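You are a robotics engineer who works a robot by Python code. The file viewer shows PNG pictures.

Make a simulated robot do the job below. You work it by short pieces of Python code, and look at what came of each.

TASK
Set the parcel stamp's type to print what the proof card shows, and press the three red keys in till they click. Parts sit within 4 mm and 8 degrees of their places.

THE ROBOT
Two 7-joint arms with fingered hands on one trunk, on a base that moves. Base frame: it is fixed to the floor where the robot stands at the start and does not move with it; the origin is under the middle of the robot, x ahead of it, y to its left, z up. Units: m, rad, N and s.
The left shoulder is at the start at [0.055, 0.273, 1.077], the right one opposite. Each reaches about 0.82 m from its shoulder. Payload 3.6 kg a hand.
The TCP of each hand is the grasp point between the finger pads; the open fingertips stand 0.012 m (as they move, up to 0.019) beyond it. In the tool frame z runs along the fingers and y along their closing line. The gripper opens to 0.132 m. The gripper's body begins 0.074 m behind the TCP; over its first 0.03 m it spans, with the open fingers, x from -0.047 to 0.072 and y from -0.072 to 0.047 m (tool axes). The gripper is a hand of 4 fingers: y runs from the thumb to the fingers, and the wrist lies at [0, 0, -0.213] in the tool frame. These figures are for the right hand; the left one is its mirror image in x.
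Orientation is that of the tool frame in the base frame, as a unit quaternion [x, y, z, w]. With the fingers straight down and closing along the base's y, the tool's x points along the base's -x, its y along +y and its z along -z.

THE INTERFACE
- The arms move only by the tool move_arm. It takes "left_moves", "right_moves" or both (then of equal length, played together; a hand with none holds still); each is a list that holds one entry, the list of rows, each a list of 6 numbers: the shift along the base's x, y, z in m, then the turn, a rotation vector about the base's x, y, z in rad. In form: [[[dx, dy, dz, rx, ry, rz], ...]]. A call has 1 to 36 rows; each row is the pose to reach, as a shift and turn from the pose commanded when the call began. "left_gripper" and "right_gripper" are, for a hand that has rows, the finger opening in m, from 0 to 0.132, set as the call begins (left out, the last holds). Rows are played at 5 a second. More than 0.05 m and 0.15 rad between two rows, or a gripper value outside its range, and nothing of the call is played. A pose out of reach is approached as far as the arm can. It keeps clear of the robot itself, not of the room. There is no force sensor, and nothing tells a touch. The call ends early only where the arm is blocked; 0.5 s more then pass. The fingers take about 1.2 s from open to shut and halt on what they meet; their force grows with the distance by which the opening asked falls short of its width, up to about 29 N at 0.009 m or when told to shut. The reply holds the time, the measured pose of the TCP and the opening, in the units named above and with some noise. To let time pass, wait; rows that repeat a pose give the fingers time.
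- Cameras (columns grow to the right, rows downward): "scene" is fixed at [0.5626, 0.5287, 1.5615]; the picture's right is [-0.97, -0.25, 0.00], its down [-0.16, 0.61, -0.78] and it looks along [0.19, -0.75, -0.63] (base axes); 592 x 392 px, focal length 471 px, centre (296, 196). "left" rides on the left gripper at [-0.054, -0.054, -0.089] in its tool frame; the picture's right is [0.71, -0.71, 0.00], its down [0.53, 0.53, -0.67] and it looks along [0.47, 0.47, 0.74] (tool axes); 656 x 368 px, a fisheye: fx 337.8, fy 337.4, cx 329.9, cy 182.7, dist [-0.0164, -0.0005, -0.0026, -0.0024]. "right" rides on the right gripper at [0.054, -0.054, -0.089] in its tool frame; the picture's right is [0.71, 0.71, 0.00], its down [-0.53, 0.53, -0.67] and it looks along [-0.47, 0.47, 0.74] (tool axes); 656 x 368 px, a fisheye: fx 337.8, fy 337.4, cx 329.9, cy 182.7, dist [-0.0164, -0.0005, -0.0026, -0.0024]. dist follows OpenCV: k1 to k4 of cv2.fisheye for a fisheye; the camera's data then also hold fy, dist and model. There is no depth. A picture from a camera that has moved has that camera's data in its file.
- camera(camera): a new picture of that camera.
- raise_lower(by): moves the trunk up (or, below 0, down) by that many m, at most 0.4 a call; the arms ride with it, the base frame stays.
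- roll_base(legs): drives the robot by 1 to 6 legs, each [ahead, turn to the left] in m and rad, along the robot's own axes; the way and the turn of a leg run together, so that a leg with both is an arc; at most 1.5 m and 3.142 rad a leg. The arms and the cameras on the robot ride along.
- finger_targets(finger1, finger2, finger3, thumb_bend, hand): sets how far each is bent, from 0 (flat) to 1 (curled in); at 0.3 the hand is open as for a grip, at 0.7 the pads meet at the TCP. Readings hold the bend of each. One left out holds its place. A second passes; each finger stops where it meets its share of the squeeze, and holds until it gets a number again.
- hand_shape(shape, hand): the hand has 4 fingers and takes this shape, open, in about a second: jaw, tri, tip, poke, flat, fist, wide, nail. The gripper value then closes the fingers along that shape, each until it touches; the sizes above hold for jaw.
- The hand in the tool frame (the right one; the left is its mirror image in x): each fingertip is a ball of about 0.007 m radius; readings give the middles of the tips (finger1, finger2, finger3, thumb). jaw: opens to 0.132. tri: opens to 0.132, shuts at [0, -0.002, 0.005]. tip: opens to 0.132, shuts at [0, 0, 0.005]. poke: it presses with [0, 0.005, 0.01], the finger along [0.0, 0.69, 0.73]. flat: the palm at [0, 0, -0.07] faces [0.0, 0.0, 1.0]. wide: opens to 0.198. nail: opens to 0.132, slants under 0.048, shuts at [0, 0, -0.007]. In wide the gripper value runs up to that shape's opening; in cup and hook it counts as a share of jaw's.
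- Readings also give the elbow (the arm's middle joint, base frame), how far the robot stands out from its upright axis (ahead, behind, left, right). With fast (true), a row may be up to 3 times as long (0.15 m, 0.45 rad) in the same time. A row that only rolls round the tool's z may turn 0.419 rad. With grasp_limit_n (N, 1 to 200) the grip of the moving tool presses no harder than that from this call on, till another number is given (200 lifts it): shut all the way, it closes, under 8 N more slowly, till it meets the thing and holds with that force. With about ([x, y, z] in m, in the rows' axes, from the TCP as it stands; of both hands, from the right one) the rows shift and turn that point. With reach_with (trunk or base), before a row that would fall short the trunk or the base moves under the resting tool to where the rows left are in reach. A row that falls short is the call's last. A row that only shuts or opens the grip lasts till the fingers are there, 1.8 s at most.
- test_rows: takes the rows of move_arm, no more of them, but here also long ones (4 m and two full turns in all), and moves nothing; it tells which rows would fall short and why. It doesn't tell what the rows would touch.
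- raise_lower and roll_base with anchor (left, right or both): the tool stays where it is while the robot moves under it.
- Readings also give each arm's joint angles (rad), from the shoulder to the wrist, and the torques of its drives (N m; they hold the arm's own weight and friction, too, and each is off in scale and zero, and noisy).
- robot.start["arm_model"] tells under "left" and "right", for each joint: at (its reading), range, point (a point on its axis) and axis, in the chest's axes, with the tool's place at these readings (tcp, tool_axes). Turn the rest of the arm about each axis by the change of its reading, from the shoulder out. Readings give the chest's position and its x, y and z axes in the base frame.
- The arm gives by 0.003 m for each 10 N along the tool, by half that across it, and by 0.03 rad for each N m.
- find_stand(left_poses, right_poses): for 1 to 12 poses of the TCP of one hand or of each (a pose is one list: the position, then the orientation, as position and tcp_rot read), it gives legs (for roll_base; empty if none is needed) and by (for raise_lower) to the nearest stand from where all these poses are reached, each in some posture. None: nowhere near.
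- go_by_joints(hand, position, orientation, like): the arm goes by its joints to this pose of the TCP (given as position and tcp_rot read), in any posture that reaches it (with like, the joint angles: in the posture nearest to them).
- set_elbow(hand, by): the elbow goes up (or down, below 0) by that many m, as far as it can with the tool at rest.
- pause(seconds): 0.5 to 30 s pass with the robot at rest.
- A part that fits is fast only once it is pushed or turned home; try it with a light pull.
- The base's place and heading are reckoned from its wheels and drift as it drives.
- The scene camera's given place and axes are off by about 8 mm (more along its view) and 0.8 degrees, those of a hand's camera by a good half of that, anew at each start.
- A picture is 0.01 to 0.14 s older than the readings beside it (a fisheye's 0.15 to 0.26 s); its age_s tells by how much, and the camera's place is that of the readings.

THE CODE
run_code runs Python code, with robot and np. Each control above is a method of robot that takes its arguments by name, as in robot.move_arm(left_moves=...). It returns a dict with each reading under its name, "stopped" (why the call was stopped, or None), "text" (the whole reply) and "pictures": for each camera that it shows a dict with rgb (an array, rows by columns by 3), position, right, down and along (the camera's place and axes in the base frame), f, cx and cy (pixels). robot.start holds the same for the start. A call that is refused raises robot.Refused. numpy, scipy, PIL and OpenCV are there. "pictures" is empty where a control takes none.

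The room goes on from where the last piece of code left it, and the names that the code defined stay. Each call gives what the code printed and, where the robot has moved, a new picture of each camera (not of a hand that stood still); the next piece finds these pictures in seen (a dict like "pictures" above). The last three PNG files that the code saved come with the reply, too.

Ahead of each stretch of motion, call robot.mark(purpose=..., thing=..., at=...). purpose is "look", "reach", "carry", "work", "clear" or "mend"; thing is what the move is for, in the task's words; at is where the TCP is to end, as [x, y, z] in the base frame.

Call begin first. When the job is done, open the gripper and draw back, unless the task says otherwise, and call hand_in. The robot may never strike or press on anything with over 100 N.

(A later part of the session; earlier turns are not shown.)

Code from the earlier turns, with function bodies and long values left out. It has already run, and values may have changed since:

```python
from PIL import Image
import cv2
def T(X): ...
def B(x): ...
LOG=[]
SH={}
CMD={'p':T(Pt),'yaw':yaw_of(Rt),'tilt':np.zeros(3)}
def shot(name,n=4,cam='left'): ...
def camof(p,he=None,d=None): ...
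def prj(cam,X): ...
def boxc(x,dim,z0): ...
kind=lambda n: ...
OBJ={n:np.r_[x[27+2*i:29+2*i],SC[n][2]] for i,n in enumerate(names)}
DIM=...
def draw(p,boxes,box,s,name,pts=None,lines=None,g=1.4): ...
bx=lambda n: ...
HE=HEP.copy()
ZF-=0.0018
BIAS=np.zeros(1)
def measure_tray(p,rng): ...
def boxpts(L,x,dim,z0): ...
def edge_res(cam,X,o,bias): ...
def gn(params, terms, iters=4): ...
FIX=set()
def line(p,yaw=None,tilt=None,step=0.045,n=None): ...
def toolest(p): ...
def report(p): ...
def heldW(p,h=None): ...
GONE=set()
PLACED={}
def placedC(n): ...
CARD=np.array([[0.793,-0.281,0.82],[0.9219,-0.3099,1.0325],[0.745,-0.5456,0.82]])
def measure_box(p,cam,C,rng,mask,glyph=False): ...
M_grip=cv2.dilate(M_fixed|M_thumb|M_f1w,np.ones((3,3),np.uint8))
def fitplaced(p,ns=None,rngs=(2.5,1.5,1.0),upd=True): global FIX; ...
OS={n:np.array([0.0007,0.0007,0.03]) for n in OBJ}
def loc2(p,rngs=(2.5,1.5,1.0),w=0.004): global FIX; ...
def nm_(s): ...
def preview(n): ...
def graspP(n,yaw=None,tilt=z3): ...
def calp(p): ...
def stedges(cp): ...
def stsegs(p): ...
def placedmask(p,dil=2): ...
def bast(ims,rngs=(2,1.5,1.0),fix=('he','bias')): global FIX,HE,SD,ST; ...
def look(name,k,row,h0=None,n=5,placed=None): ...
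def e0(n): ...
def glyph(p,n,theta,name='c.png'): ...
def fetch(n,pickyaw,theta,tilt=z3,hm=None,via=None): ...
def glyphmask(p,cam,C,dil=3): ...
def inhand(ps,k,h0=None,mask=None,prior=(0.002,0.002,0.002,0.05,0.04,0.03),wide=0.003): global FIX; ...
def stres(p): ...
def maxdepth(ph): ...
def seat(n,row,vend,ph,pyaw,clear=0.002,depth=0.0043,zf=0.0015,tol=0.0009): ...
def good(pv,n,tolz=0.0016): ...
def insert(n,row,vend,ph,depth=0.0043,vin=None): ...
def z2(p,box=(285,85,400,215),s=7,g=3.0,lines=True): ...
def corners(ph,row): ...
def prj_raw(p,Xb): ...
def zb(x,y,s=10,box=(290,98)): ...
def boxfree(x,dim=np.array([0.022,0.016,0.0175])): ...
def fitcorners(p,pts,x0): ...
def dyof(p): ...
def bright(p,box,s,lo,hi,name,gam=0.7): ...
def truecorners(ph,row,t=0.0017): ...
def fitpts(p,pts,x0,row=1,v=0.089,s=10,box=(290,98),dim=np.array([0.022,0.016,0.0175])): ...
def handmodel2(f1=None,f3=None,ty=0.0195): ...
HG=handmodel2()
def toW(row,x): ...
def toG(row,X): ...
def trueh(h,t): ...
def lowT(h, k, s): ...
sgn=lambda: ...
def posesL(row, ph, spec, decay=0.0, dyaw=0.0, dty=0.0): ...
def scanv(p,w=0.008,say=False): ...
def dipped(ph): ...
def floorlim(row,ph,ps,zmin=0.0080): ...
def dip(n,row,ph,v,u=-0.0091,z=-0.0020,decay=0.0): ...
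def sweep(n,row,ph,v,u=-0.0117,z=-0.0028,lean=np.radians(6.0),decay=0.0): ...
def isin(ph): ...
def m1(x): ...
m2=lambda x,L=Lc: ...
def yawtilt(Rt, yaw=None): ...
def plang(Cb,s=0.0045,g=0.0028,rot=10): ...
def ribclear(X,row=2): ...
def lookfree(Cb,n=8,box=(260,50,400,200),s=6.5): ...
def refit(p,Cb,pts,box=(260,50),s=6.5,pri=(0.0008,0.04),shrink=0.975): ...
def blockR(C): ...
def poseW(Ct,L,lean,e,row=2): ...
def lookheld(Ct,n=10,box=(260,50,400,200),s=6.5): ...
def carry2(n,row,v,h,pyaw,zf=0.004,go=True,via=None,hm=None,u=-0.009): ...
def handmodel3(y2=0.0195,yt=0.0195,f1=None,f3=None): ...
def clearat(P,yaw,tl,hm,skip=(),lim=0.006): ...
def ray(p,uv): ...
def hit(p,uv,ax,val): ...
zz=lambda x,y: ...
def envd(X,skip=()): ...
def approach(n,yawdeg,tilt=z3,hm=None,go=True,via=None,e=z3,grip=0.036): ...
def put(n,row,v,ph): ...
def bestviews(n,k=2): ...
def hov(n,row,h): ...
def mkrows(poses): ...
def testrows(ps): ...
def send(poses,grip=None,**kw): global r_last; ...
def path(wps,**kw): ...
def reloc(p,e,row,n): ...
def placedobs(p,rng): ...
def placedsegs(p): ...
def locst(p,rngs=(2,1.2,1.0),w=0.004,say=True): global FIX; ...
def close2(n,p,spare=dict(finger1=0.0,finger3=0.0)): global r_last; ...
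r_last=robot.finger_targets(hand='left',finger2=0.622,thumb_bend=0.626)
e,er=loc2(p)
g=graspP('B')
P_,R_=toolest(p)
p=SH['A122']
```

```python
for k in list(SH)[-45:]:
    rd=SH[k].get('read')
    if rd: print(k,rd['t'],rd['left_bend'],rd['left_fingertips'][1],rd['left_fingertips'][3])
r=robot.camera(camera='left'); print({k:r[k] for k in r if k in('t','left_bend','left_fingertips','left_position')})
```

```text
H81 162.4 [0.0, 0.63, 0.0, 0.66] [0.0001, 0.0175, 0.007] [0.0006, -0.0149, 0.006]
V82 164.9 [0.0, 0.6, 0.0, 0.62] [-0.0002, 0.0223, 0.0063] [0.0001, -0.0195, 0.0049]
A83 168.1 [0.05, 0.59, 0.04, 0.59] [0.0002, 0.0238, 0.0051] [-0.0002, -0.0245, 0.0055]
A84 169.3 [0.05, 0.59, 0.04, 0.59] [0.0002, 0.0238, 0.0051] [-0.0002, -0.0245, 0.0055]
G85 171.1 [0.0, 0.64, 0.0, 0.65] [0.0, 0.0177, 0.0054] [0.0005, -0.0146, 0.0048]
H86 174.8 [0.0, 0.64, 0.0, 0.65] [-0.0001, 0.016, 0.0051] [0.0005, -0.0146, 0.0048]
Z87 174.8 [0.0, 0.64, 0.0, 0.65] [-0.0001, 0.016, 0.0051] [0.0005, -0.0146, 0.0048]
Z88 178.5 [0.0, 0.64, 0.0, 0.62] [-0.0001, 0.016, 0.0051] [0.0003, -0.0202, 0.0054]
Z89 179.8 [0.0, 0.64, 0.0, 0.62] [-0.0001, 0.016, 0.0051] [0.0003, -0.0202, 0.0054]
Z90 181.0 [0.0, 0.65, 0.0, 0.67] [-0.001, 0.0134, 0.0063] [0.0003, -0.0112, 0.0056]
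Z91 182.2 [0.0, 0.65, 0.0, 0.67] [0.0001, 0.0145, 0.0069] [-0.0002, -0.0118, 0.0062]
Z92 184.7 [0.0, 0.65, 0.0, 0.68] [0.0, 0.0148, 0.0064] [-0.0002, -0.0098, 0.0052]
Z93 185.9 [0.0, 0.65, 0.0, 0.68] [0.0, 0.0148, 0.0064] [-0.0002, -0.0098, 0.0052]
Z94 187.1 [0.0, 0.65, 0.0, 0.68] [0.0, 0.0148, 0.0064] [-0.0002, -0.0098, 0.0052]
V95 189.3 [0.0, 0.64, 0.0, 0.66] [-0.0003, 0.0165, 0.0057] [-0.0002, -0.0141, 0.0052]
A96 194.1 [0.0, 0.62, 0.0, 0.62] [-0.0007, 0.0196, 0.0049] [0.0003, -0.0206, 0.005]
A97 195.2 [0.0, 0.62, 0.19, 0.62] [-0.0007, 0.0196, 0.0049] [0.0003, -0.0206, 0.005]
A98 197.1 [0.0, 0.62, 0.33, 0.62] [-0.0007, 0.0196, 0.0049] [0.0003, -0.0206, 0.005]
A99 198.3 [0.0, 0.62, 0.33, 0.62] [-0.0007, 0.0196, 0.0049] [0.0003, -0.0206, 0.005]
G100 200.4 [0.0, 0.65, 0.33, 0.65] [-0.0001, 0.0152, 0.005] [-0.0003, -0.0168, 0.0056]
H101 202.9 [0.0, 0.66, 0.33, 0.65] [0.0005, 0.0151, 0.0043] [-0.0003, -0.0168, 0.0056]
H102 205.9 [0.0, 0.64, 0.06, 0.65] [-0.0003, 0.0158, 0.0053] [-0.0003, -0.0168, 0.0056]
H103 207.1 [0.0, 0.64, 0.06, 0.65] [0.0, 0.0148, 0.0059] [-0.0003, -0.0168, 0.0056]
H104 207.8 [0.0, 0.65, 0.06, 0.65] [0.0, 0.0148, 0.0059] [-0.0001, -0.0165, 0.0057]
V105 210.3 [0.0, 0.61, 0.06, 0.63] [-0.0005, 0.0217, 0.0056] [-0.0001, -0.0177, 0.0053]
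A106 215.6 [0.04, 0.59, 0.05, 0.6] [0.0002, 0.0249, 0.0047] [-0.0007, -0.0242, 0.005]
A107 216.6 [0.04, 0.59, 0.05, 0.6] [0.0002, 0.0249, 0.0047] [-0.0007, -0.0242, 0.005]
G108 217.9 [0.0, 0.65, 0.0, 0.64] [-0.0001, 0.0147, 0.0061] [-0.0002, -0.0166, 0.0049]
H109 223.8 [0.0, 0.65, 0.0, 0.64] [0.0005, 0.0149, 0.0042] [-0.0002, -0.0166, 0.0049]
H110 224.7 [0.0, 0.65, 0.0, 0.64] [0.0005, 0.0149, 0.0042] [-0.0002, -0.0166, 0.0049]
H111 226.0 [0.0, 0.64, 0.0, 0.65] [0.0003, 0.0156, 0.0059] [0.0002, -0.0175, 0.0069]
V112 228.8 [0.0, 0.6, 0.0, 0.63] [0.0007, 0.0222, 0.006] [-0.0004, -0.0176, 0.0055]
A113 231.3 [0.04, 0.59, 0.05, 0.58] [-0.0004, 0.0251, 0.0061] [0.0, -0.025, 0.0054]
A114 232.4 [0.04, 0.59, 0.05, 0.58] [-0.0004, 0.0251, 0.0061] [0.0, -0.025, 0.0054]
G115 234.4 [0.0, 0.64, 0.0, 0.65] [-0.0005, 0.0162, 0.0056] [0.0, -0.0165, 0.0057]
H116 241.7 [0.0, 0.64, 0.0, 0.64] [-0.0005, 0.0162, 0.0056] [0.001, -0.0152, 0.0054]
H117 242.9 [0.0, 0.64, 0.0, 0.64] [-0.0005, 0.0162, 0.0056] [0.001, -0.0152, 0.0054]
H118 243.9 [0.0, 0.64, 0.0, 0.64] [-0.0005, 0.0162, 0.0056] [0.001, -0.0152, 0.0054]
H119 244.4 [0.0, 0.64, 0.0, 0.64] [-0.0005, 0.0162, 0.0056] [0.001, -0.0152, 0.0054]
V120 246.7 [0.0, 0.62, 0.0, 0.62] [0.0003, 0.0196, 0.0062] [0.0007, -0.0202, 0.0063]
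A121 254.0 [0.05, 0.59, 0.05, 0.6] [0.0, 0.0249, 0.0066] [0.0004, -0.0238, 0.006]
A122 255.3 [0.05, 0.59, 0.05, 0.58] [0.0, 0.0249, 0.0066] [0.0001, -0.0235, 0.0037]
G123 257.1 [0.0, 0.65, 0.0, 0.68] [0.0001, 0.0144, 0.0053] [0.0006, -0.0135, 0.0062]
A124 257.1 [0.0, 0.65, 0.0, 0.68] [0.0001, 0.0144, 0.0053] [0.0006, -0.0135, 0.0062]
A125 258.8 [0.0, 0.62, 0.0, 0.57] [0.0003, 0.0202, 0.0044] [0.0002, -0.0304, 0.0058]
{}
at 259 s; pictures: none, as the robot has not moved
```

```python
OBJ_bak={n:OBJ[n].copy() for n in OBJ}
p=SH['A125']; cT=np.array([0.82,0.29])
def rigid(x,t):
    c,s=np.cos(t[2]),np.sin(t[2]); return np.r_[np.array([[c,-s],[s,c]])@(x[:2]-cT)+cT+t[:2],x[2]+t[2]]
def trayfit(p,d0,t0,free=('B',),rngs=(4,3,2,1.5,1.0)):
    global FIX
    FIX=set(); t=np.array(t0,float); p['d']=d0.copy(); live=[n for n in OBJ if n not in GONE]; p['objs']=live
    for n in live: OBJ[n]=rigid(OBJ_bak[n],t)
    for rng in rngs:
        ob=measure_tray(p,rng); P_={'d':p['d'].copy(),'t':t.copy()}
        terms=[(('d',),lambda d:(d-d0)/np.r_[0.0002,0.0002,0.0015,0.002,0.002,0.0005],False)]
        for n,o in ob.items():
            if n in free:
                P_[n]=OBJ[n].copy(); terms.append(((n,),lambda x,x0=OBJ[n].copy():(x-x0)/[0.003,0.003,0.05],False))
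                terms.append((('d',n),lambda d,x,o=o,n=n:edge_res(camof(p,HE,d),boxpts(o[:,:3],x,DIM[kind(n)],ZF),o,BIAS[0]),True))
            else: terms.append((('d','t'),lambda d,t,o=o,n=n:edge_res(camof(p,HE,d),boxpts(o[:,:3],rigid(OBJ_bak[n],t),DIM[kind(n)],ZF),o,BIAS[0]),True))
        sd,rms,cnt=gn(P_,terms,4); p['d']=P_['d']; t=P_['t']
        for n in live: OBJ[n]=P_[n] if n in P_ else (OBJ[n] if n in free else rigid(OBJ_bak[n],t))
        print(rng,round(rms,2),cnt,np.round(t*[1e3,1e3,57.3],2),np.round(p['d'][:3]*1e3,2),{n:len(o) for n,o in ob.items()})
    return t
d0=np.array([-0.0010,0.0060,-0.0020,0.0026,0.0008,0.0008])
best=[]
for th in (-2,-1,0,1,2):
    print('start',th); t=trayfit(p,d0,[0.0034,0.0080,np.radians(th)],rngs=(4,2.5,1.5)); 
```

```text
start -2
4 0.65 311 [ 4.4   8.83 -1.79] [-1.    6.   -2.49] {'k3': 53, 'B': 49, 'A': 96, 'F': 10, 'k2': 24, 'N': 39, '7': 19, '5': 13, 'b1': 8}
2.5 0.44 307 [ 4.59  9.62 -1.37] [-1.   6.  -3.1] {'k3': 57, 'B': 36, 'A': 96, 'F': 16, 'k2': 28, 'N': 44, '7': 22, 'b1': 8}
1.5 0.3 332 [ 4.6   9.99 -1.16] [-1.    6.   -3.35] {'k3': 52, 'B': 31, 'A': 90, 'F': 30, 'k2': 32, 'N': 72, '7': 16, 'b1': 9}
start -1
4 0.56 399 [ 4.42  9.88 -0.98] [-1.    6.   -3.06] {'k3': 52, 'B': 46, 'A': 97, 'F': 16, 'k2': 42, 'N': 71, '4': 9, '7': 38, '5': 17, 'b1': 11}
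2.5 0.43 397 [ 4.45 10.05 -0.93] [-1.    6.   -3.13] {'k3': 57, 'B': 36, 'A': 93, 'F': 30, 'k2': 39, 'N': 75, '4': 6, '7': 37, '5': 15, 'b1': 9}
1.5 0.37 364 [ 4.44 10.05 -0.92] [-1.    6.   -3.12] {'k3': 51, 'B': 31, 'A': 88, 'F': 31, 'k2': 38, 'N': 71, '7': 36, '5': 10, 'b1': 8}
start 0
4 0.57 376 [ 4.21  9.52 -0.69] [-1.    6.   -2.88] {'k3': 45, 'B': 48, 'A': 72, 'F': 32, 'k2': 44, 'N': 73, '7': 39, '5': 15, 'b1': 8}
2.5 0.44 393 [ 4.41 10.04 -0.88] [-1.    6.   -3.08] {'k3': 56, 'B': 36, 'A': 94, 'F': 31, 'k2': 41, 'N': 75, '7': 37, '5': 15, 'b1': 8}
1.5 0.37 368 [ 4.43 10.05 -0.9 ] [-1.    6.   -3.12] {'k3': 51, 'B': 32, 'A': 89, 'F': 31, 'k2': 38, 'N': 71, '7': 36, '5': 12, 'b1': 8}
start 1
4 0.69 307 [ 4.08  9.29 -0.17] [-1.    6.   -3.23] {'k3': 39, 'B': 41, 'A': 48, 'F': 31, 'k2': 40, 'N': 63, '7': 31, '5': 8, 'b1': 6}
2.5 0.43 341 [ 4.36  9.87 -0.76] [-1.    6.   -3.21] {'k3': 40, 'B': 35, 'A': 64, 'F': 32, 'k2': 42, 'N': 71, '7': 36, '5': 14, 'b1': 7}
1.5 0.38 362 [ 4.42 10.06 -0.88] [-1.    6.   -3.12] {'k3': 54, 'B': 31, 'A': 81, 'F': 31, 'k2': 39, 'N': 70, '7': 36, '5': 12, 'b1': 8}
start 2
4 0.68 269 [3.25 8.68 1.66] [-1.    6.   -2.74] {'k3': 36, 'B': 41, 'A': 44, 'F': 30, 'k2': 32, 'N': 53, '7': 20, '5': 13}
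2.5 0.55 245 [3.25 8.71 1.51] [-1.  6. -3.] {'k3': 41, 'B': 34, 'A': 42, 'F': 31, 'k2': 27, 'N': 40, '7': 18, '5': 12}
1.5 0.41 203 [3.3  8.65 1.38] [-1.    6.   -3.08] {'k3': 32, 'B': 32, 'A': 25, 'F': 30, 'k2': 22, 'N': 36, '7': 17, '5': 9}
at 259 s; pictures: none, as the robot has not moved
```

```python
tT=trayfit(p,d0,[0.0044,0.0100,np.radians(-0.95)],rngs=(2.5,1.5,1.0))
# B on its own with wider search
for it in range(1):
    cam=camof(p); x=OBJ['B'].copy(); best=None
    for s in (0,0.001,0.002,0.003,0.004):
        x=OBJ['B']+np.r_[np.cos(CMD['yaw'])*s,np.sin(CMD['yaw'])*s,0]; x0=x.copy()
        for rng in (3,2,1.2):
            o=np.array(measure_box(p,cam,boxc(x,DIM['L'],ZF),rng,p['mask'],True)); P_={'x':x}
            sd,rms,cnt=gn(P_,[(('x',),lambda x:(x-x0)/[0.003,0.003,0.05],False),(('x',),lambda x:edge_res(cam,boxpts(o[:,:3],x,DIM['L'],ZF),o,BIAS[0]),True)],3); x=P_['x']
        print(s,np.round(x,4),round(rms,2),cnt)
        if best is None or cnt/(rms+0.1)>best[0]: best=(cnt/(rms+0.1),x.copy())
OBJ['B']=best[1]
report(p); g=graspP('B'); P_,R_=toolest(p); print('togo',np.round((g-P_)*1e3,2),np.round(R_.T@(g-P_)*1e3,2))
draw(p,[bx(m) for m in p['objs']],(130,0,530,368),2.6,'a.png',None,g=1.8);
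```

```text
2.5 0.44 393 [ 4.41 10.05 -0.89] [-1.    6.   -2.96] {'k3': 58, 'B': 27, 'A': 91, 'F': 24, 'k2': 38, 'N': 76, '4': 6, '7': 43, '5': 19, 'b1': 11}
1.5 0.37 355 [ 4.42 10.05 -0.9 ] [-1.   6.  -3.1] {'k3': 51, 'B': 25, 'A': 89, 'F': 29, 'k2': 37, 'N': 69, '7': 36, '5': 11, 'b1': 8}
1.0 0.26 302 [ 4.45 10.09 -0.94] [-1.    6.   -3.12] {'k3': 41, 'B': 23, 'A': 83, 'F': 26, 'k2': 34, 'N': 56, '7': 23, '5': 8, 'b1': 8}
0 [0.8168 0.2895 1.0708] 0.08 23
0.001 [0.8158 0.2875 1.0581] 0.16 28
0.002 [0.8158 0.2875 1.0598] 0.14 26
0.003 [0.8149 0.2858 1.0673] 0.16 57
0.004 [0.8149 0.2858 1.0668] 0.16 59
vis-cmd [-0.61  5.13 -3.05] [ 0.12 -0.07  0.17] | cam-cmd [ 0.4 -0.9  0.1] | tcp-cmd [ 0.3 -1.7 -0.5]
togo [2.21 7.12 0.46] [-1.5  -7.3  -0.44]
at 259 s; pictures: a.png
```

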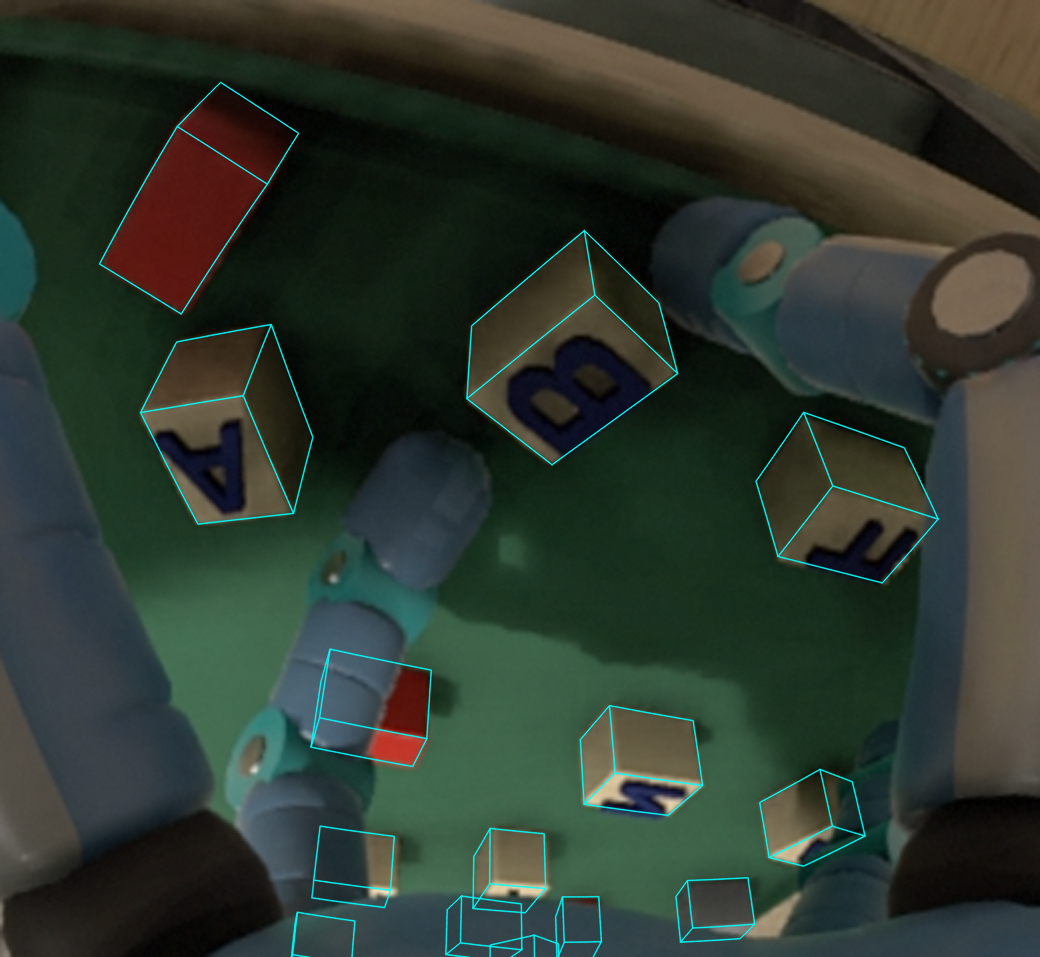

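```python
for n in OS: OS[n]=np.array([0.001,0.001,0.015])
tg=(g-P_)*[0.9,0.85,0.5]
robot.mark(purpose='mend',thing='letter B',at=[float(x) for x in B(CMD['p']+tg)])
r_last=robot.finger_targets(hand='left',thumb_bend=0.612); print(r_last['left_bend'],r_last['left_fingertips'])
assert r_last['left_fingertips'][3][1]>-0.0255
send(line(CMD['p']+tg,n=3))
p=preview('B'); g=graspP('B'); P_,R_=toolest(p); p['togo']=g-P_; p['tg']=R_.T@p['togo']; print(np.round(p['tg']*1e3,2)); pd=p
```

```text
[0.0, 0.62, 0.0, 0.6] [[-0.098, -0.0004, -0.0111], [0.0003, 0.0203, 0.0052], [0.0994, -0.0003, -0.0105], [-0.0003, -0.0253, 0.0069]]
t 260.8 n 3 at [0.816  0.2826 0.8427] err mm [ 0.2  1.4 -1.1] deg [0.   0.   0.25] gap 0.087 
loc rms 0.2 433 moved {'F': [0.8, -1.0, 0.2]}
vis-cmd [-1.65  4.07 -1.83] [ 0.05 -0.04  0.25] | cam-cmd [ 0.5 -0.9 -0.5] | tcp-cmd [ 0.2  1.4 -1.1]
B [0.815  0.2858] 60.8 pts 91 bend [0.0, 0.62, 0.0, 0.61]
[ 0.17 -2.54  0.99]
at 261 s; pictures: scene, left, a.png
```

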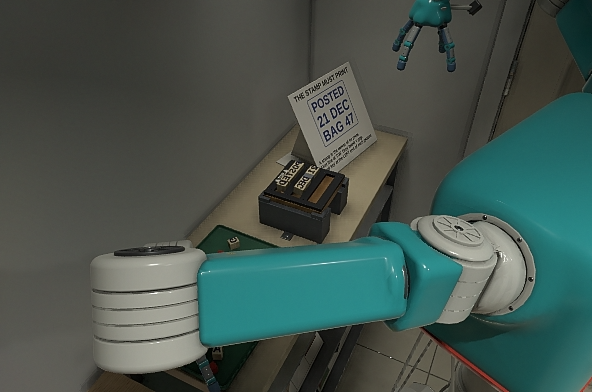

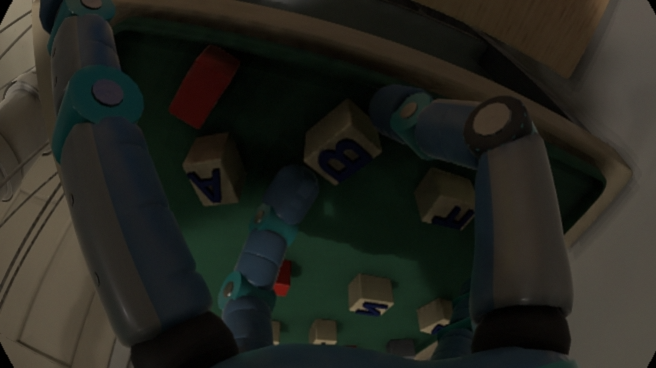

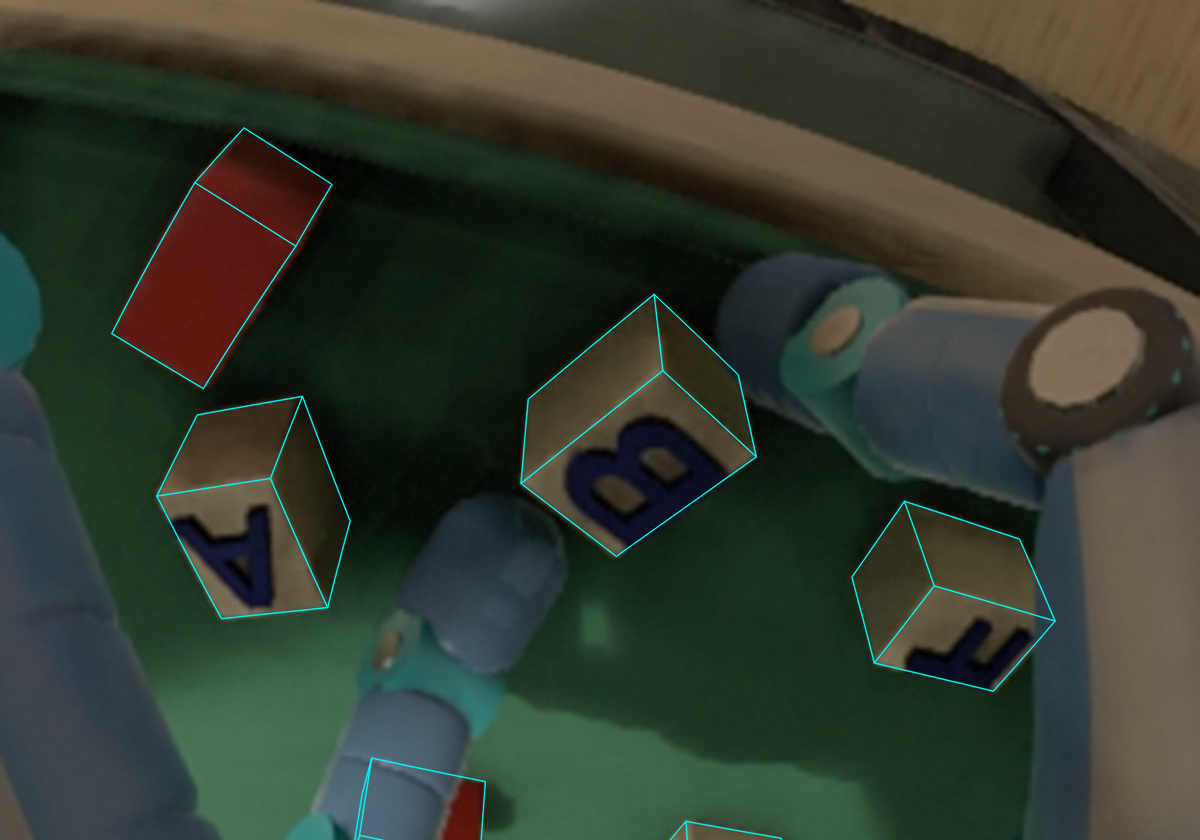

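```python
pd['tg']=pd['tg']*[1,0.5,1]; pd['togo']=np.array([0,0,-0.00085])
h=close2('B',pd); print(h)
ps=carry2('B',3,0.0150,h,180,go=False)
```

```text
tips [[-0.098, -0.0004, -0.0111], [-0.0004, 0.0158, 0.0056], [0.0994, -0.0003, -0.0105], [0.0001, -0.0148, 0.0047]] fingers
in hand mm [0.85 2.21 1.99] deg [ 1.86 -0.1   0.1 ] sd [0.26 0.27 0.43 0.52 0.5  0.37] rms 0.13 64
dy 1.6
[ 0.0009  0.0022  0.002   0.0325 -0.0017  0.0018]
rows 19 near: {'stamp': ('held', 18, 3.5)}
at 262 s; pictures: scene, b.png
```

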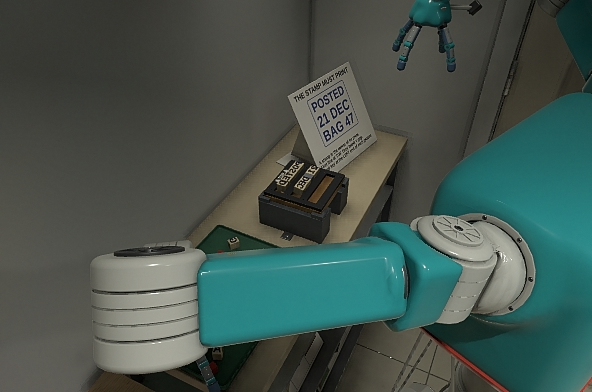

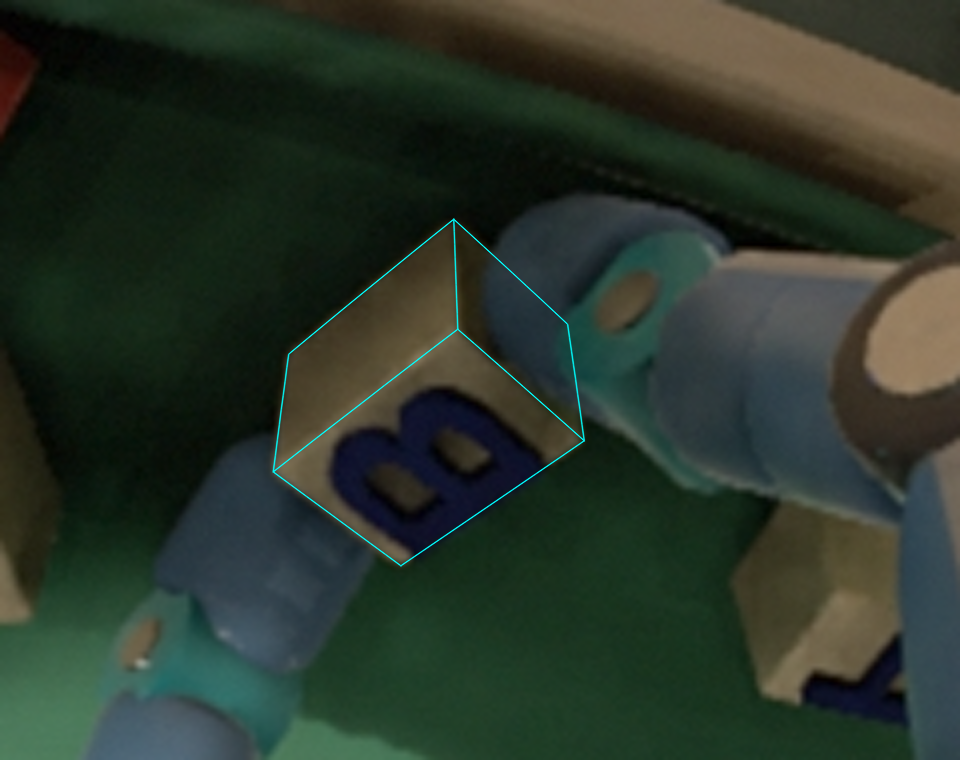

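```python
P1,y1,t1=ps[-1]
for dv,dz,dl in [(0,0,0),(-0.006,-0.006,0),(-0.007,-0.008,-0.087)]:
    print(clearat(P1+[0,dv,dz],y1,t1+[dl,0,0],HG,('B',),0.03))
print(CARD)
```

```text
{'stamp': ('f2', 6.4), '@2': ('th', 7.0), '@1': ('th', 7.0), '@b2': ('th', 14.2), '@Da': ('th', 27.6), 'cradle': ('f2', 18.7)}
{'stamp': ('f2', 0.4), '@2': ('th', 2.7), '@1': ('th', 4.5), '@b2': ('th', 16.9), '@C': ('f1', 29.6), 'cradle': ('f2', 12.7)}
{'stamp': ('f2', 0.0), '@2': ('th', 1.3), '@1': ('th', 3.9), '@b2': ('th', 17.2), '@C': ('f1', 27.6), 'cradle': ('f2', 12.4)}
[[ 0.793  -0.281   0.82  ]
 [ 0.9219 -0.3099  1.0325]
 [ 0.745  -0.5456  0.82  ]]
at 262 s; pictures: none, as the robot has not moved
```

```python
ph=carry2('B',3,0.0150,h,180)
```

```text
rows 19 near: {'stamp': ('held', 18, 3.5)}
t 266.0 n 19 at [ 0.7589 -0.1995  0.9345] err mm [-0.4 -1.2 -0.9] deg [-0.16  0.11  0.11] gap 0.0859 
in hand mm [0.78 1.43 0.95] deg [2.3  0.36 0.14] sd [0.21 0.23 0.41 0.47 0.31 0.28] rms 0.18 56
loc rms 0.23 305 sd [0.04 0.08 0.08] vis-cmd [-0.63 -0.42  3.95] [-0.04  0.45 -0.3 ] | cam-cmd [-1.1 -1.3 -0.1] | tcp-cmd [-0.4 -1.2 -0.9]
foot u,v,z mm [ 1.67 14.6   9.02] yaw -0.43 lean u,v [-11.83   0.46]
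dy 0.76 near edge [-8.84 15.07  7.39] far edge [12.69 14.91 11.93] tips u,z [-15.3  18.9  14.7  24.9] tq [16.2  6.2  4.8 -1.7 -0.2]
at 266 s; pictures: scene, left, a.png
```

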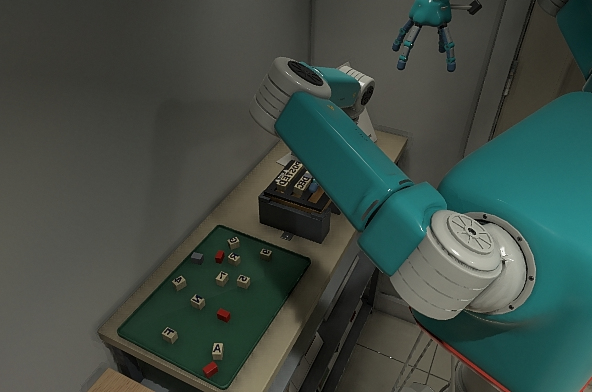

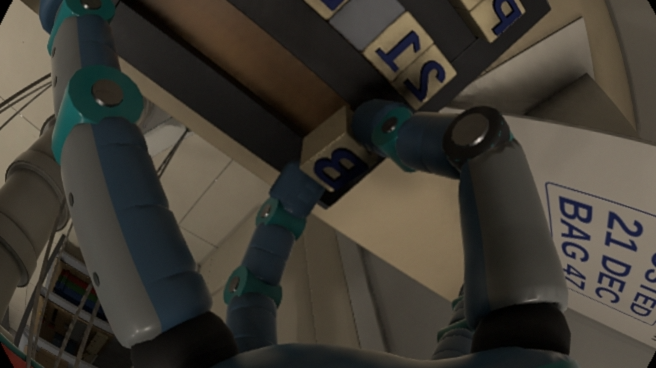

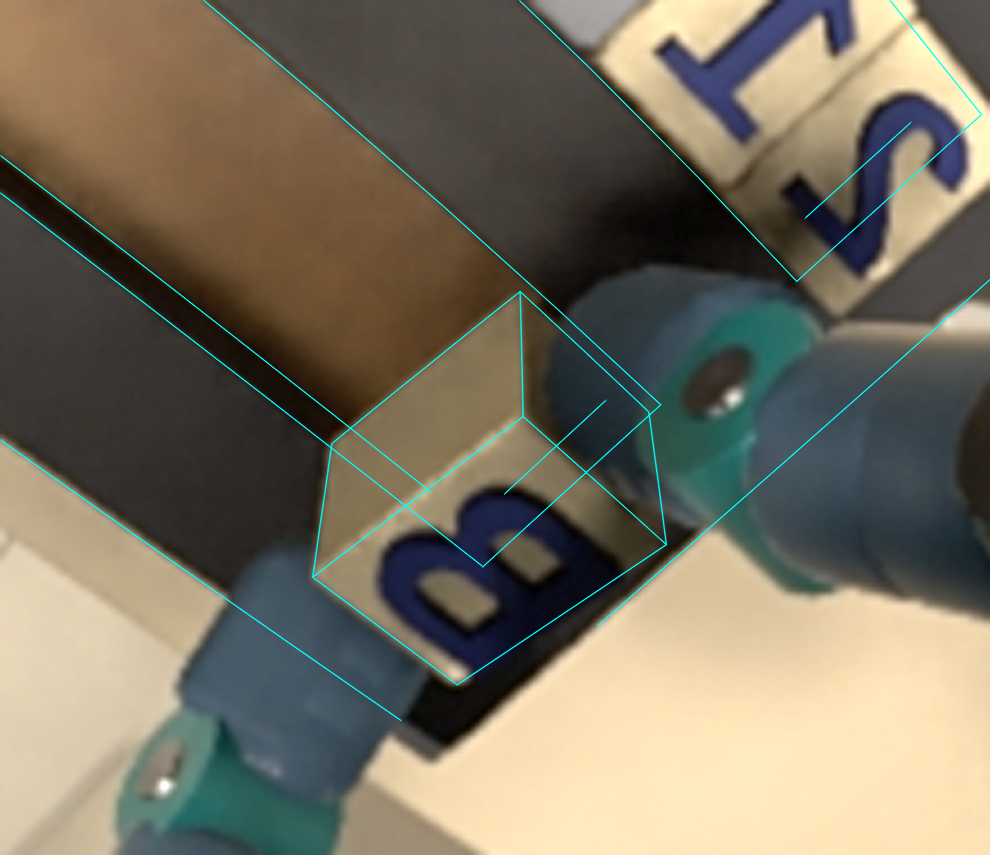

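```python
fitplaced(ph,['2','1','b2','Da','P'])
draw(ph,[heldW(ph)]+[placedC(m) for m in PLACED],(100,0,580,240),2.6,'a.png',ph['so'][:,3:5],stsegs(ph),g=2);
for k in list(SH)[-60:]:
    q=SH[k]
    if k[0]=='H' and 'd' in q: print(k,np.round(q['cmd']['p'],3),round(np.degrees(q['cmd']['yaw'])),np.round((toolest(q)[0]-q['cmd']['p'])*1e3,1),np.round(q['d'][:3]*1e3,1),np.round(np.degrees(q['d'][3:]),2))
```

```text
  2 u,v,z [-0.11  8.63 -7.59] yaw 0.1 sd [0.04 0.16 0.31] rms 0.3 44
  1 u,v,z [ 0.38 23.69 -8.63] yaw 0.3 sd [0.04 0.13 0.27] rms 0.38 53
  b2 u,v,z [ 0.01 40.56 -7.25] yaw 0.1 sd [0.04 0.13 0.41] rms 0.21 36
  Da u,v,z [-0.05 56.72 -7.94] yaw 0.5 sd [0.07 0.36 1.97] rms 0.36 12
  P u,v,z [ 0.25  8.34 -7.85] yaw -0.5 sd [0.22 0.3  0.52] rms 0.19 24
H71 [ 0.799 -0.202  0.936] 180 [1.3 3.  4.8] [1.4 4.4 4.3] [0.14 0.26 0.07]
H72 [ 0.799 -0.202  0.936] 180 [ 1.3 -1.1  4.9] [1.4 0.3 4.3] [0.12 0.21 0.07]
H73 [ 0.798 -0.204  0.925] 180 [ 0.1 -0.8  1.7] [0.3 0.5 0.2] [0.14 0.17 0.01]
H74 [ 0.797 -0.206  0.926] 180 [ 0.1 -0.8  1.4] [ 1.8 -1.1 -0.2] [0.07 0.08 0.05]
H79 [ 0.799 -0.184  0.934] 180 [-0.7 -0.2  0.8] [-0.4 -0.1  0.5] [ 0.07  0.32 -0.44]
H80 [ 0.799 -0.188  0.929] 181 [-1.3 -0.2  1. ] [-1.2  0.5 -0.1] [ 0.11  0.22 -0.4 ]
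H81 [ 0.798 -0.19   0.926] 181 [-0.4 -0.8  3. ] [0.1 1.  0.3] [ 0.03  0.12 -0.28]
H86 [ 0.799 -0.169  0.934] 180 [-0.3 -0.2  0.4] [ 0.6 -0.6  1. ] [-0.03  0.23 -0.24]
H101 [ 0.799 -0.126  0.94 ] 180 [ 0.5 -0.4  2.4] [ 0.6 -1.3  1.5] [ 0.    0.26 -0.3 ]
H102 [ 0.798 -0.153  0.929] 180 [0.  0.3 1.2] [-0.6  0.3 -0.5] [ 0.06  0.26 -0.26]
H103 [ 0.797 -0.156  0.929] 180 [0.1 0.1 0.7] [ 0.2 -0.7 -0.5] [-0.05 -0.56 -0.31]
H104 [ 0.796 -0.156  0.927] 180 [ 1.  -0.4  1.1] [0.  0.3 1.3] [ 0.03  0.18 -0.25]
H109 [ 0.798 -0.133  0.936] 180 [ 1.3  0.5 -0.3] [ 0.7  1.  -1.4] [-0.    0.21 -0.25]
H110 [ 0.797 -0.14   0.93 ] 180 [0.6 0.3 0.5] [ 1.7  1.  -0.6] [ 0.02  0.15 -0.24]
H111 [ 0.796 -0.142  0.927] 180 [ 0.7 -0.6  0.4] [ 0.6  1.2 -0.4] [ 0.02  0.16 -0.34]
H116 [ 0.798 -0.114  0.936] 0 [-1.1 -2.6 -2. ] [-1.4 -1.8  0.6] [ 0.08 -0.19 -0.03]
H117 [ 0.797 -0.119  0.933] 0 [-0.2 -1.6 -1.3] [-0.7 -1.5 -0.8] [ 0.   -0.35 -0.09]
H118 [ 0.796 -0.122  0.931] 0 [-0.1 -1.2 -0. ] [-1.5 -1.  -0. ] [ 0.05 -0.26 -0.03]
H119 [ 0.797 -0.122  0.929] 0 [-0.3 -0.7  1.1] [-2.4 -1.2  1.7] [-0.11 -0.35 -0.16]
H128 [ 0.759 -0.198  0.935] 180 [-0.6 -0.4  3.9] [0.4 0.9 4.1] [ 0.12  0.22 -0.33]
at 266 s; pictures: a.png
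```

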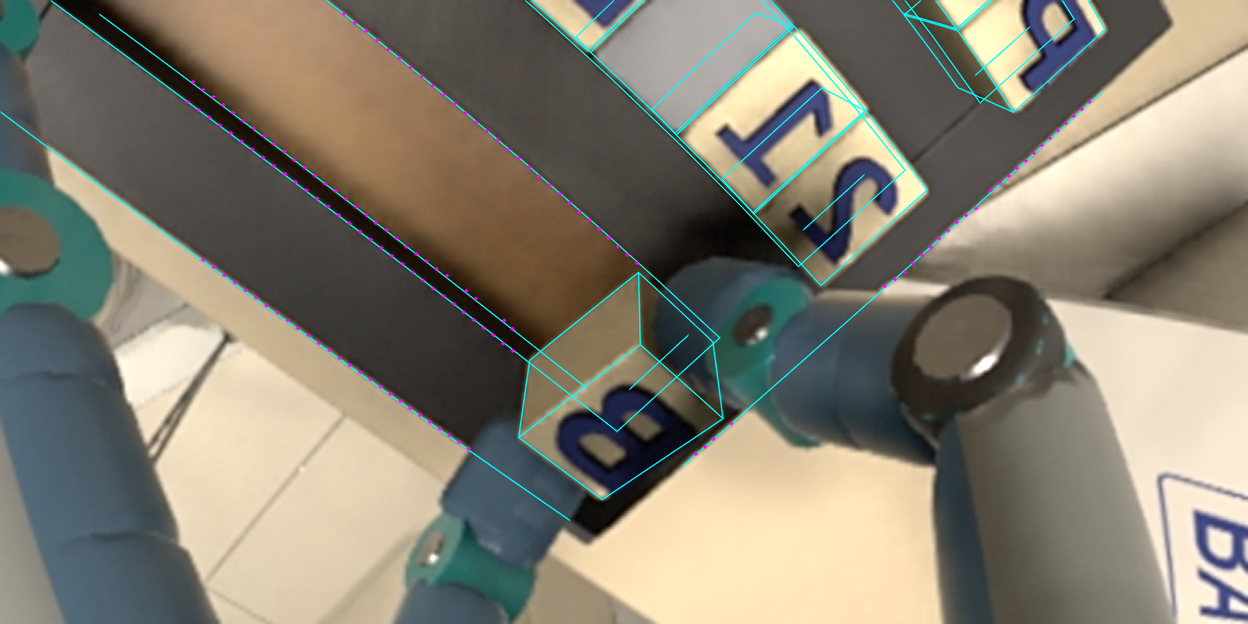

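```python
robot.mark(purpose='carry',thing='letter B',at=[float(x) for x in B(CMD['p']+[-0.002,-0.006,-0.01])])
pv=put('B',3,0.0092,ph)
```

```text
t 267.3 n 4 at [ 0.7591 -0.2039  0.9275] err mm [ 0.3 -1.6 -0.8] deg [-0.09  0.2  -0.23] gap 0.0859 
in hand mm [0.81 1.57 1.16] deg [2.43 0.7  0.17] sd [0.22 0.23 0.41 0.47 0.29 0.29] rms 0.23 61
loc rms 0.23 260 sd [0.04 0.07 0.07] vis-cmd [-0.22 -1.08  0.88] [-0.14  0.38 -0.63] | cam-cmd [ 0.3 -1.4  0.5] | tcp-cmd [ 0.3 -1.6 -0.8]
foot u,v,z mm [ 1.59  9.8  -1.35] yaw -0.42 lean u,v [-12.02   0.9 ]
dy 0.9 near edge [-8.87 10.34 -2.89] far edge [12.64 10.18  1.73] tips u,z [-15.3   8.8  14.7  14.8] tq [15.7  6.8  4.8 -1.5 -0.2]
t 268.5 n 4 at [ 0.7578 -0.2029  0.9261] err mm [-0.4  0.6 -0.5] deg [-0.19 -0.05 -0.08] gap 0.0859 
in hand mm [0.85 0.91 1.32] deg [ 1.05 -0.75 -0.4 ] sd [0.25 0.29 0.45 0.58 0.32 0.31] rms 0.2 61
loc rms 0.21 256 sd [0.04 0.08 0.07] vis-cmd [ 0.07 -0.7   0.53] [-0.02 -0.18 -0.33] | cam-cmd [ 0.6 -0.3  0. ] | tcp-cmd [-0.4  0.6 -0.5]
foot u,v,z mm [-0.21  9.52 -3.68] yaw 0.62 lean u,v [-5.17 -0.75]
dy 0.98 near edge [-10.78   9.9   -3.86] far edge [11.13 10.14 -1.87] tips u,z [-16.6   8.9  15.8   9.8] tq [15.5  5.7  5.5 -0.4  0.4]
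face -11.13 IN
tips [-0.0006, 0.0181, 0.0057] [-0.0001, -0.0189, 0.0056]
t 271.1 n 4 at [ 0.7584 -0.1996  0.962 ] err mm [ 0.2 -0.2 -0.6] deg [-0.12  0.04  0.01] gap 0.0864 
loc rms 0.24 329 sd [0.07 0.11 0.11] vis-cmd [ 0.06 -0.67 -0.13] [-0.05  0.19 -0.35] | cam-cmd [-0.7 -1.6  0. ] | tcp-cmd [ 0.2 -0.2 -0.6]
  b2 u,v,z [ 0.   40.25 -7.86] yaw 0.4 sd [0.15 0.5  1.88] rms 0.1 25
  1 u,v,z [ 0.15 23.62 -9.21] yaw 0.7 sd [0.03 0.16 0.4 ] rms 0.34 47
  2 u,v,z [ 0.2   8.44 -7.37] yaw 0.3 sd [0.03 0.18 0.37] rms 0.33 50
  B u,v,z [-0.39  9.56 -7.96] yaw 0.8 sd [0.18 0.22 0.51] rms 0.19 44
  P u,v,z [ 0.04  8.01 -7.61] yaw -0.5 sd [0.34 0.76 1.48] rms 0.27 19
v 0.00956029518653153
at 271 s; pictures: scene, left, a.png
```

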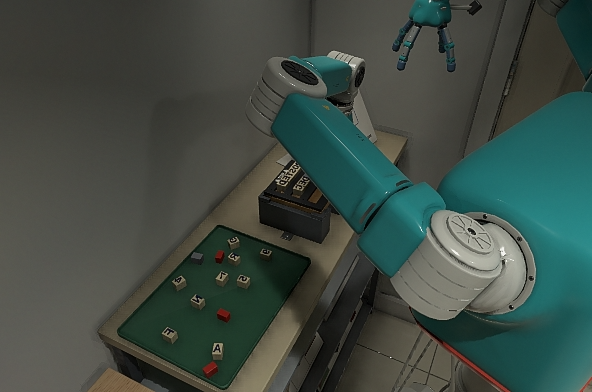

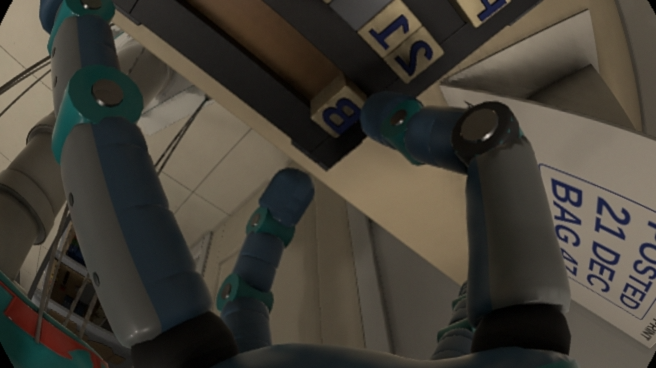

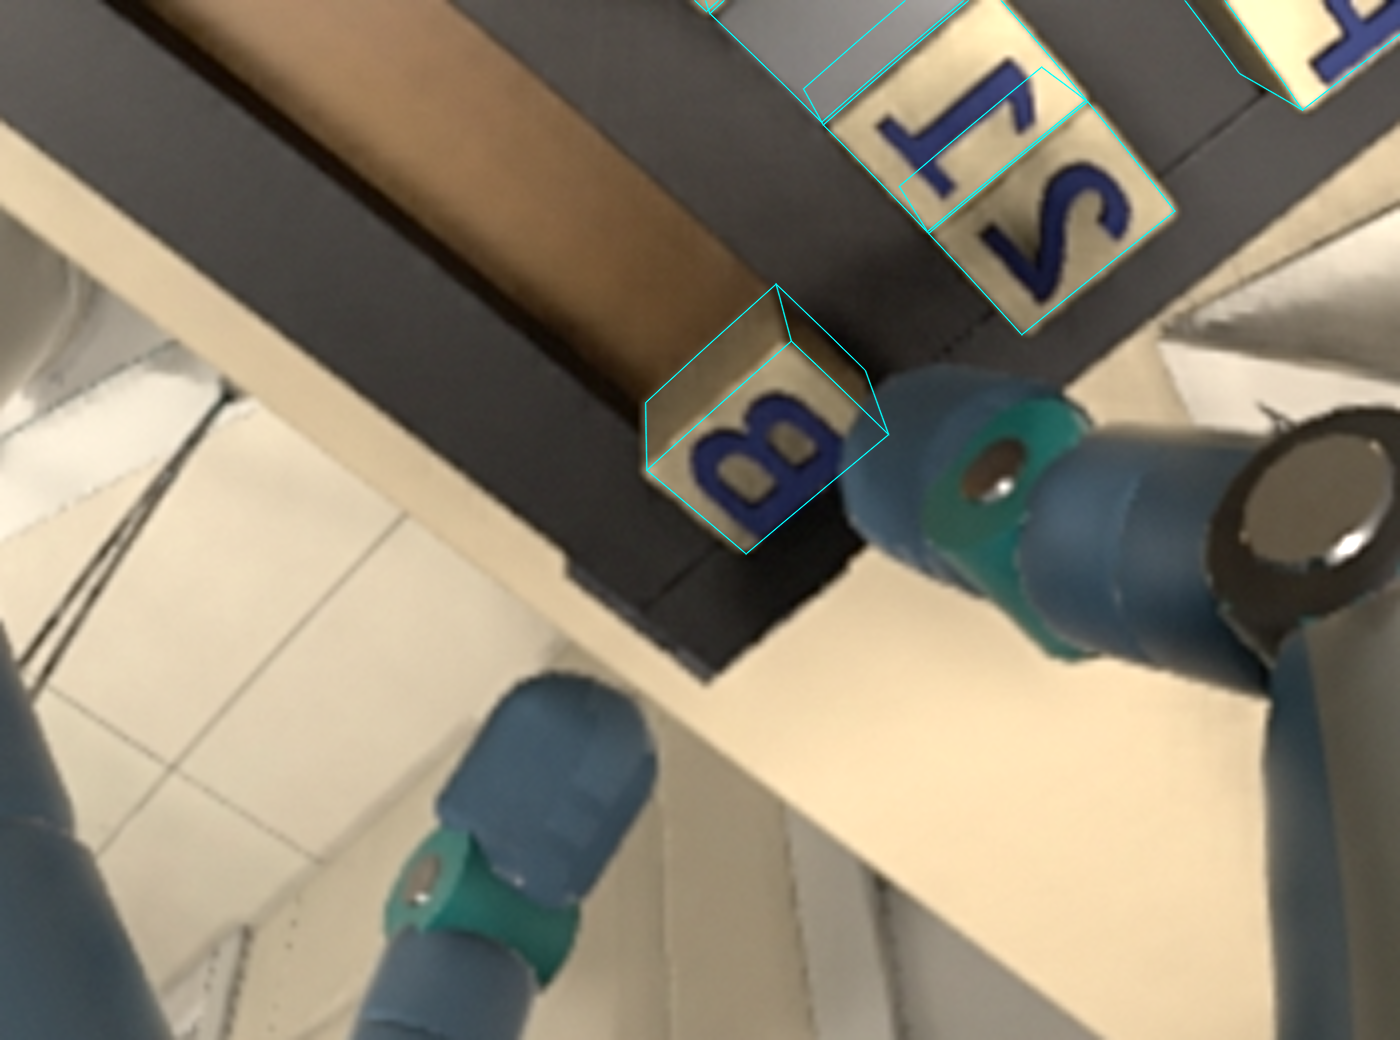

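```python
print({n:(np.round(OBJ[n][:2],4).tolist(),round(np.degrees(OBJ[n][2]),1)) for n in OBJ if n not in GONE})
# rim from two hand views (old tray pose) : look at them rectified at several heights
def rectv(p,u0,u1,v0,v1,z,res=0.00025):
    cam=camof(p); U,V=np.meshgrid(np.arange(u1,u0,-res),np.arange(v1,v0,-res),indexing='ij'); X=np.stack([U,V,np.full_like(U,z)],-1).reshape(-1,3)
    uv=prj(cam,X).reshape(U.shape+(2,)).astype(np.float32); im=cv2.remap(p['avg'],uv[...,0],uv[...,1],cv2.INTER_CUBIC)
    return im
ims=[]
for z in (0.826,0.830,0.834):
    row=[]
    for k in ('A121','A122'):
        im=rectv(SH[k],0.74,0.83,0.27,0.34,z); im=(255*np.clip(im/90,0,1)**0.7).astype(np.uint8).copy()
        for v in np.arange(0.27,0.3401,0.01): x=int((0.34-v)/0.00025); cv2.line(im,(x,0),(x,12),(255,255,0),1); cv2.putText(im,'%d'%round(v*1e3),(x-10,24),0,0.35,(255,255,0))
        row.append(im)
    ims.append(np.concatenate(row,0))
Image.fromarray(np.concatenate(ims,1)).resize((1260,1080)).save('a.png')
```

```text
{'4': ([0.9282, 0.1624], np.float64(-110.2)), 'b1': ([0.9344, 0.0919], np.float64(11.3)), 'k1': ([0.8947, 0.0661], np.float64(102.5)), 'R': ([0.8635, 0.0581], np.float64(-5.1)), '7': ([0.8564, 0.1138], np.float64(-88.8)), 'N': ([0.8663, 0.1852], np.float64(-4.3)), 'F': ([0.8683, 0.2707], np.float64(-2.9)), 'k2': ([0.8045, 0.1906], np.float64(-1.9)), '5': ([0.8133, 0.1013], np.float64(3.0)), '9': ([0.8121, 0.0164], np.float64(0.8)), 'A': ([0.7717, 0.2598], np.float64(-64.9)), 'k3': ([0.7638, 0.2957], np.float64(67.0)), 'G': ([0.8905, 0.0175], np.float64(54.5))}
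at 271 s; pictures: a.png
```

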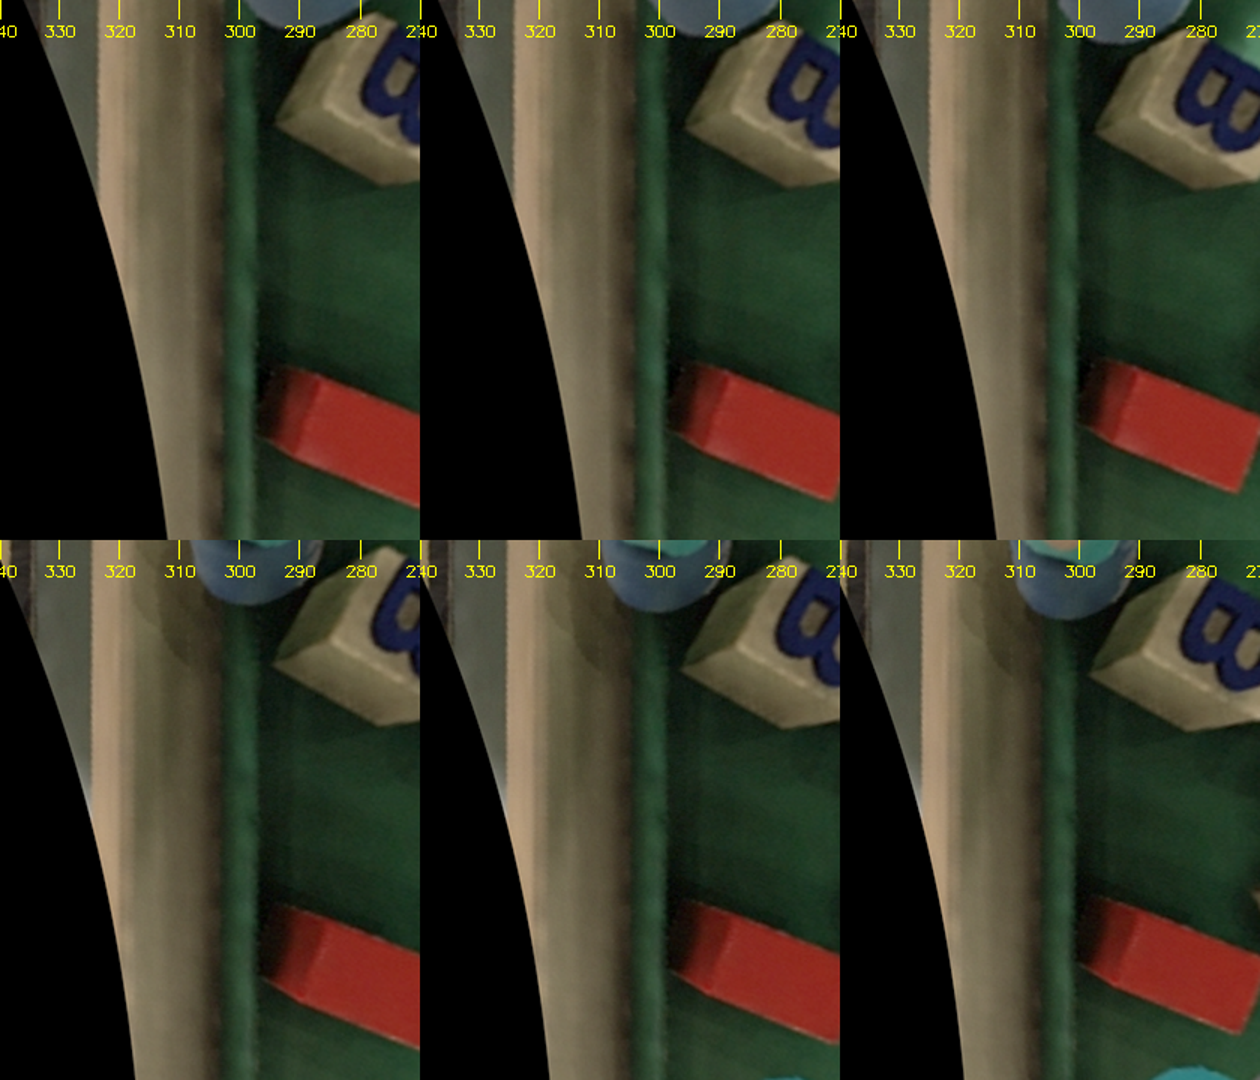

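```python
print([(k,np.round(SH[k]['cmd']['p'],3).tolist(),round(np.degrees(SH[k]['cmd']['yaw']))) for k in SH if k[0]=='A' and 'cmd' in SH[k] and SH[k]['cmd']['p'][1]<0.06])
```

```text
[('A33', [0.742, 0.046, 0.862], 111), ('A34', [0.741, 0.045, 0.843], 111), ('A68', [0.942, 0.0, 0.862], -5), ('A69', [0.942, 0.002, 0.842], 3), ('A96', [0.855, 0.015, 0.862], 187), ('A97', [0.855, 0.031, 0.892], 187), ('A98', [0.854, 0.016, 0.859], 187), ('A99', [0.854, 0.015, 0.842], 187)]
at 271 s; pictures: none, as the robot has not moved
```

```python
def rv2(k,u0,u1,v0,v1,z,hi=130,res=0.00025):
    im=rectv(SH[k] if isinstance(k,str) else k,u0,u1,v0,v1,z,res); im=(255*np.clip(im/hi,0,1)**0.7).astype(np.uint8).copy()
    for v in np.arange(np.ceil(v0*100)/100,v1+1e-4,0.01): x=int((v1-v)/res); cv2.line(im,(x,0),(x,12),(255,255,0),1); cv2.putText(im,'%d'%round(v*1e3),(x-10,24),0,0.35,(255,255,0))
    for u in np.arange(np.ceil(u0*100)/100,u1+1e-4,0.01): y=int((u1-u)/res); cv2.line(im,(0,y),(10,y),(255,255,0),1); cv2.putText(im,'%d'%round(u*1e3),(12,y+4),0,0.35,(255,255,0))
    return im
Image.fromarray(np.concatenate([rv2(k,0.80,0.99,-0.045,0.04,0.832) for k in ('A68','A69','A97','A99')],1)).save('a.png')
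```

```text
at 271 s; pictures: a.png
```

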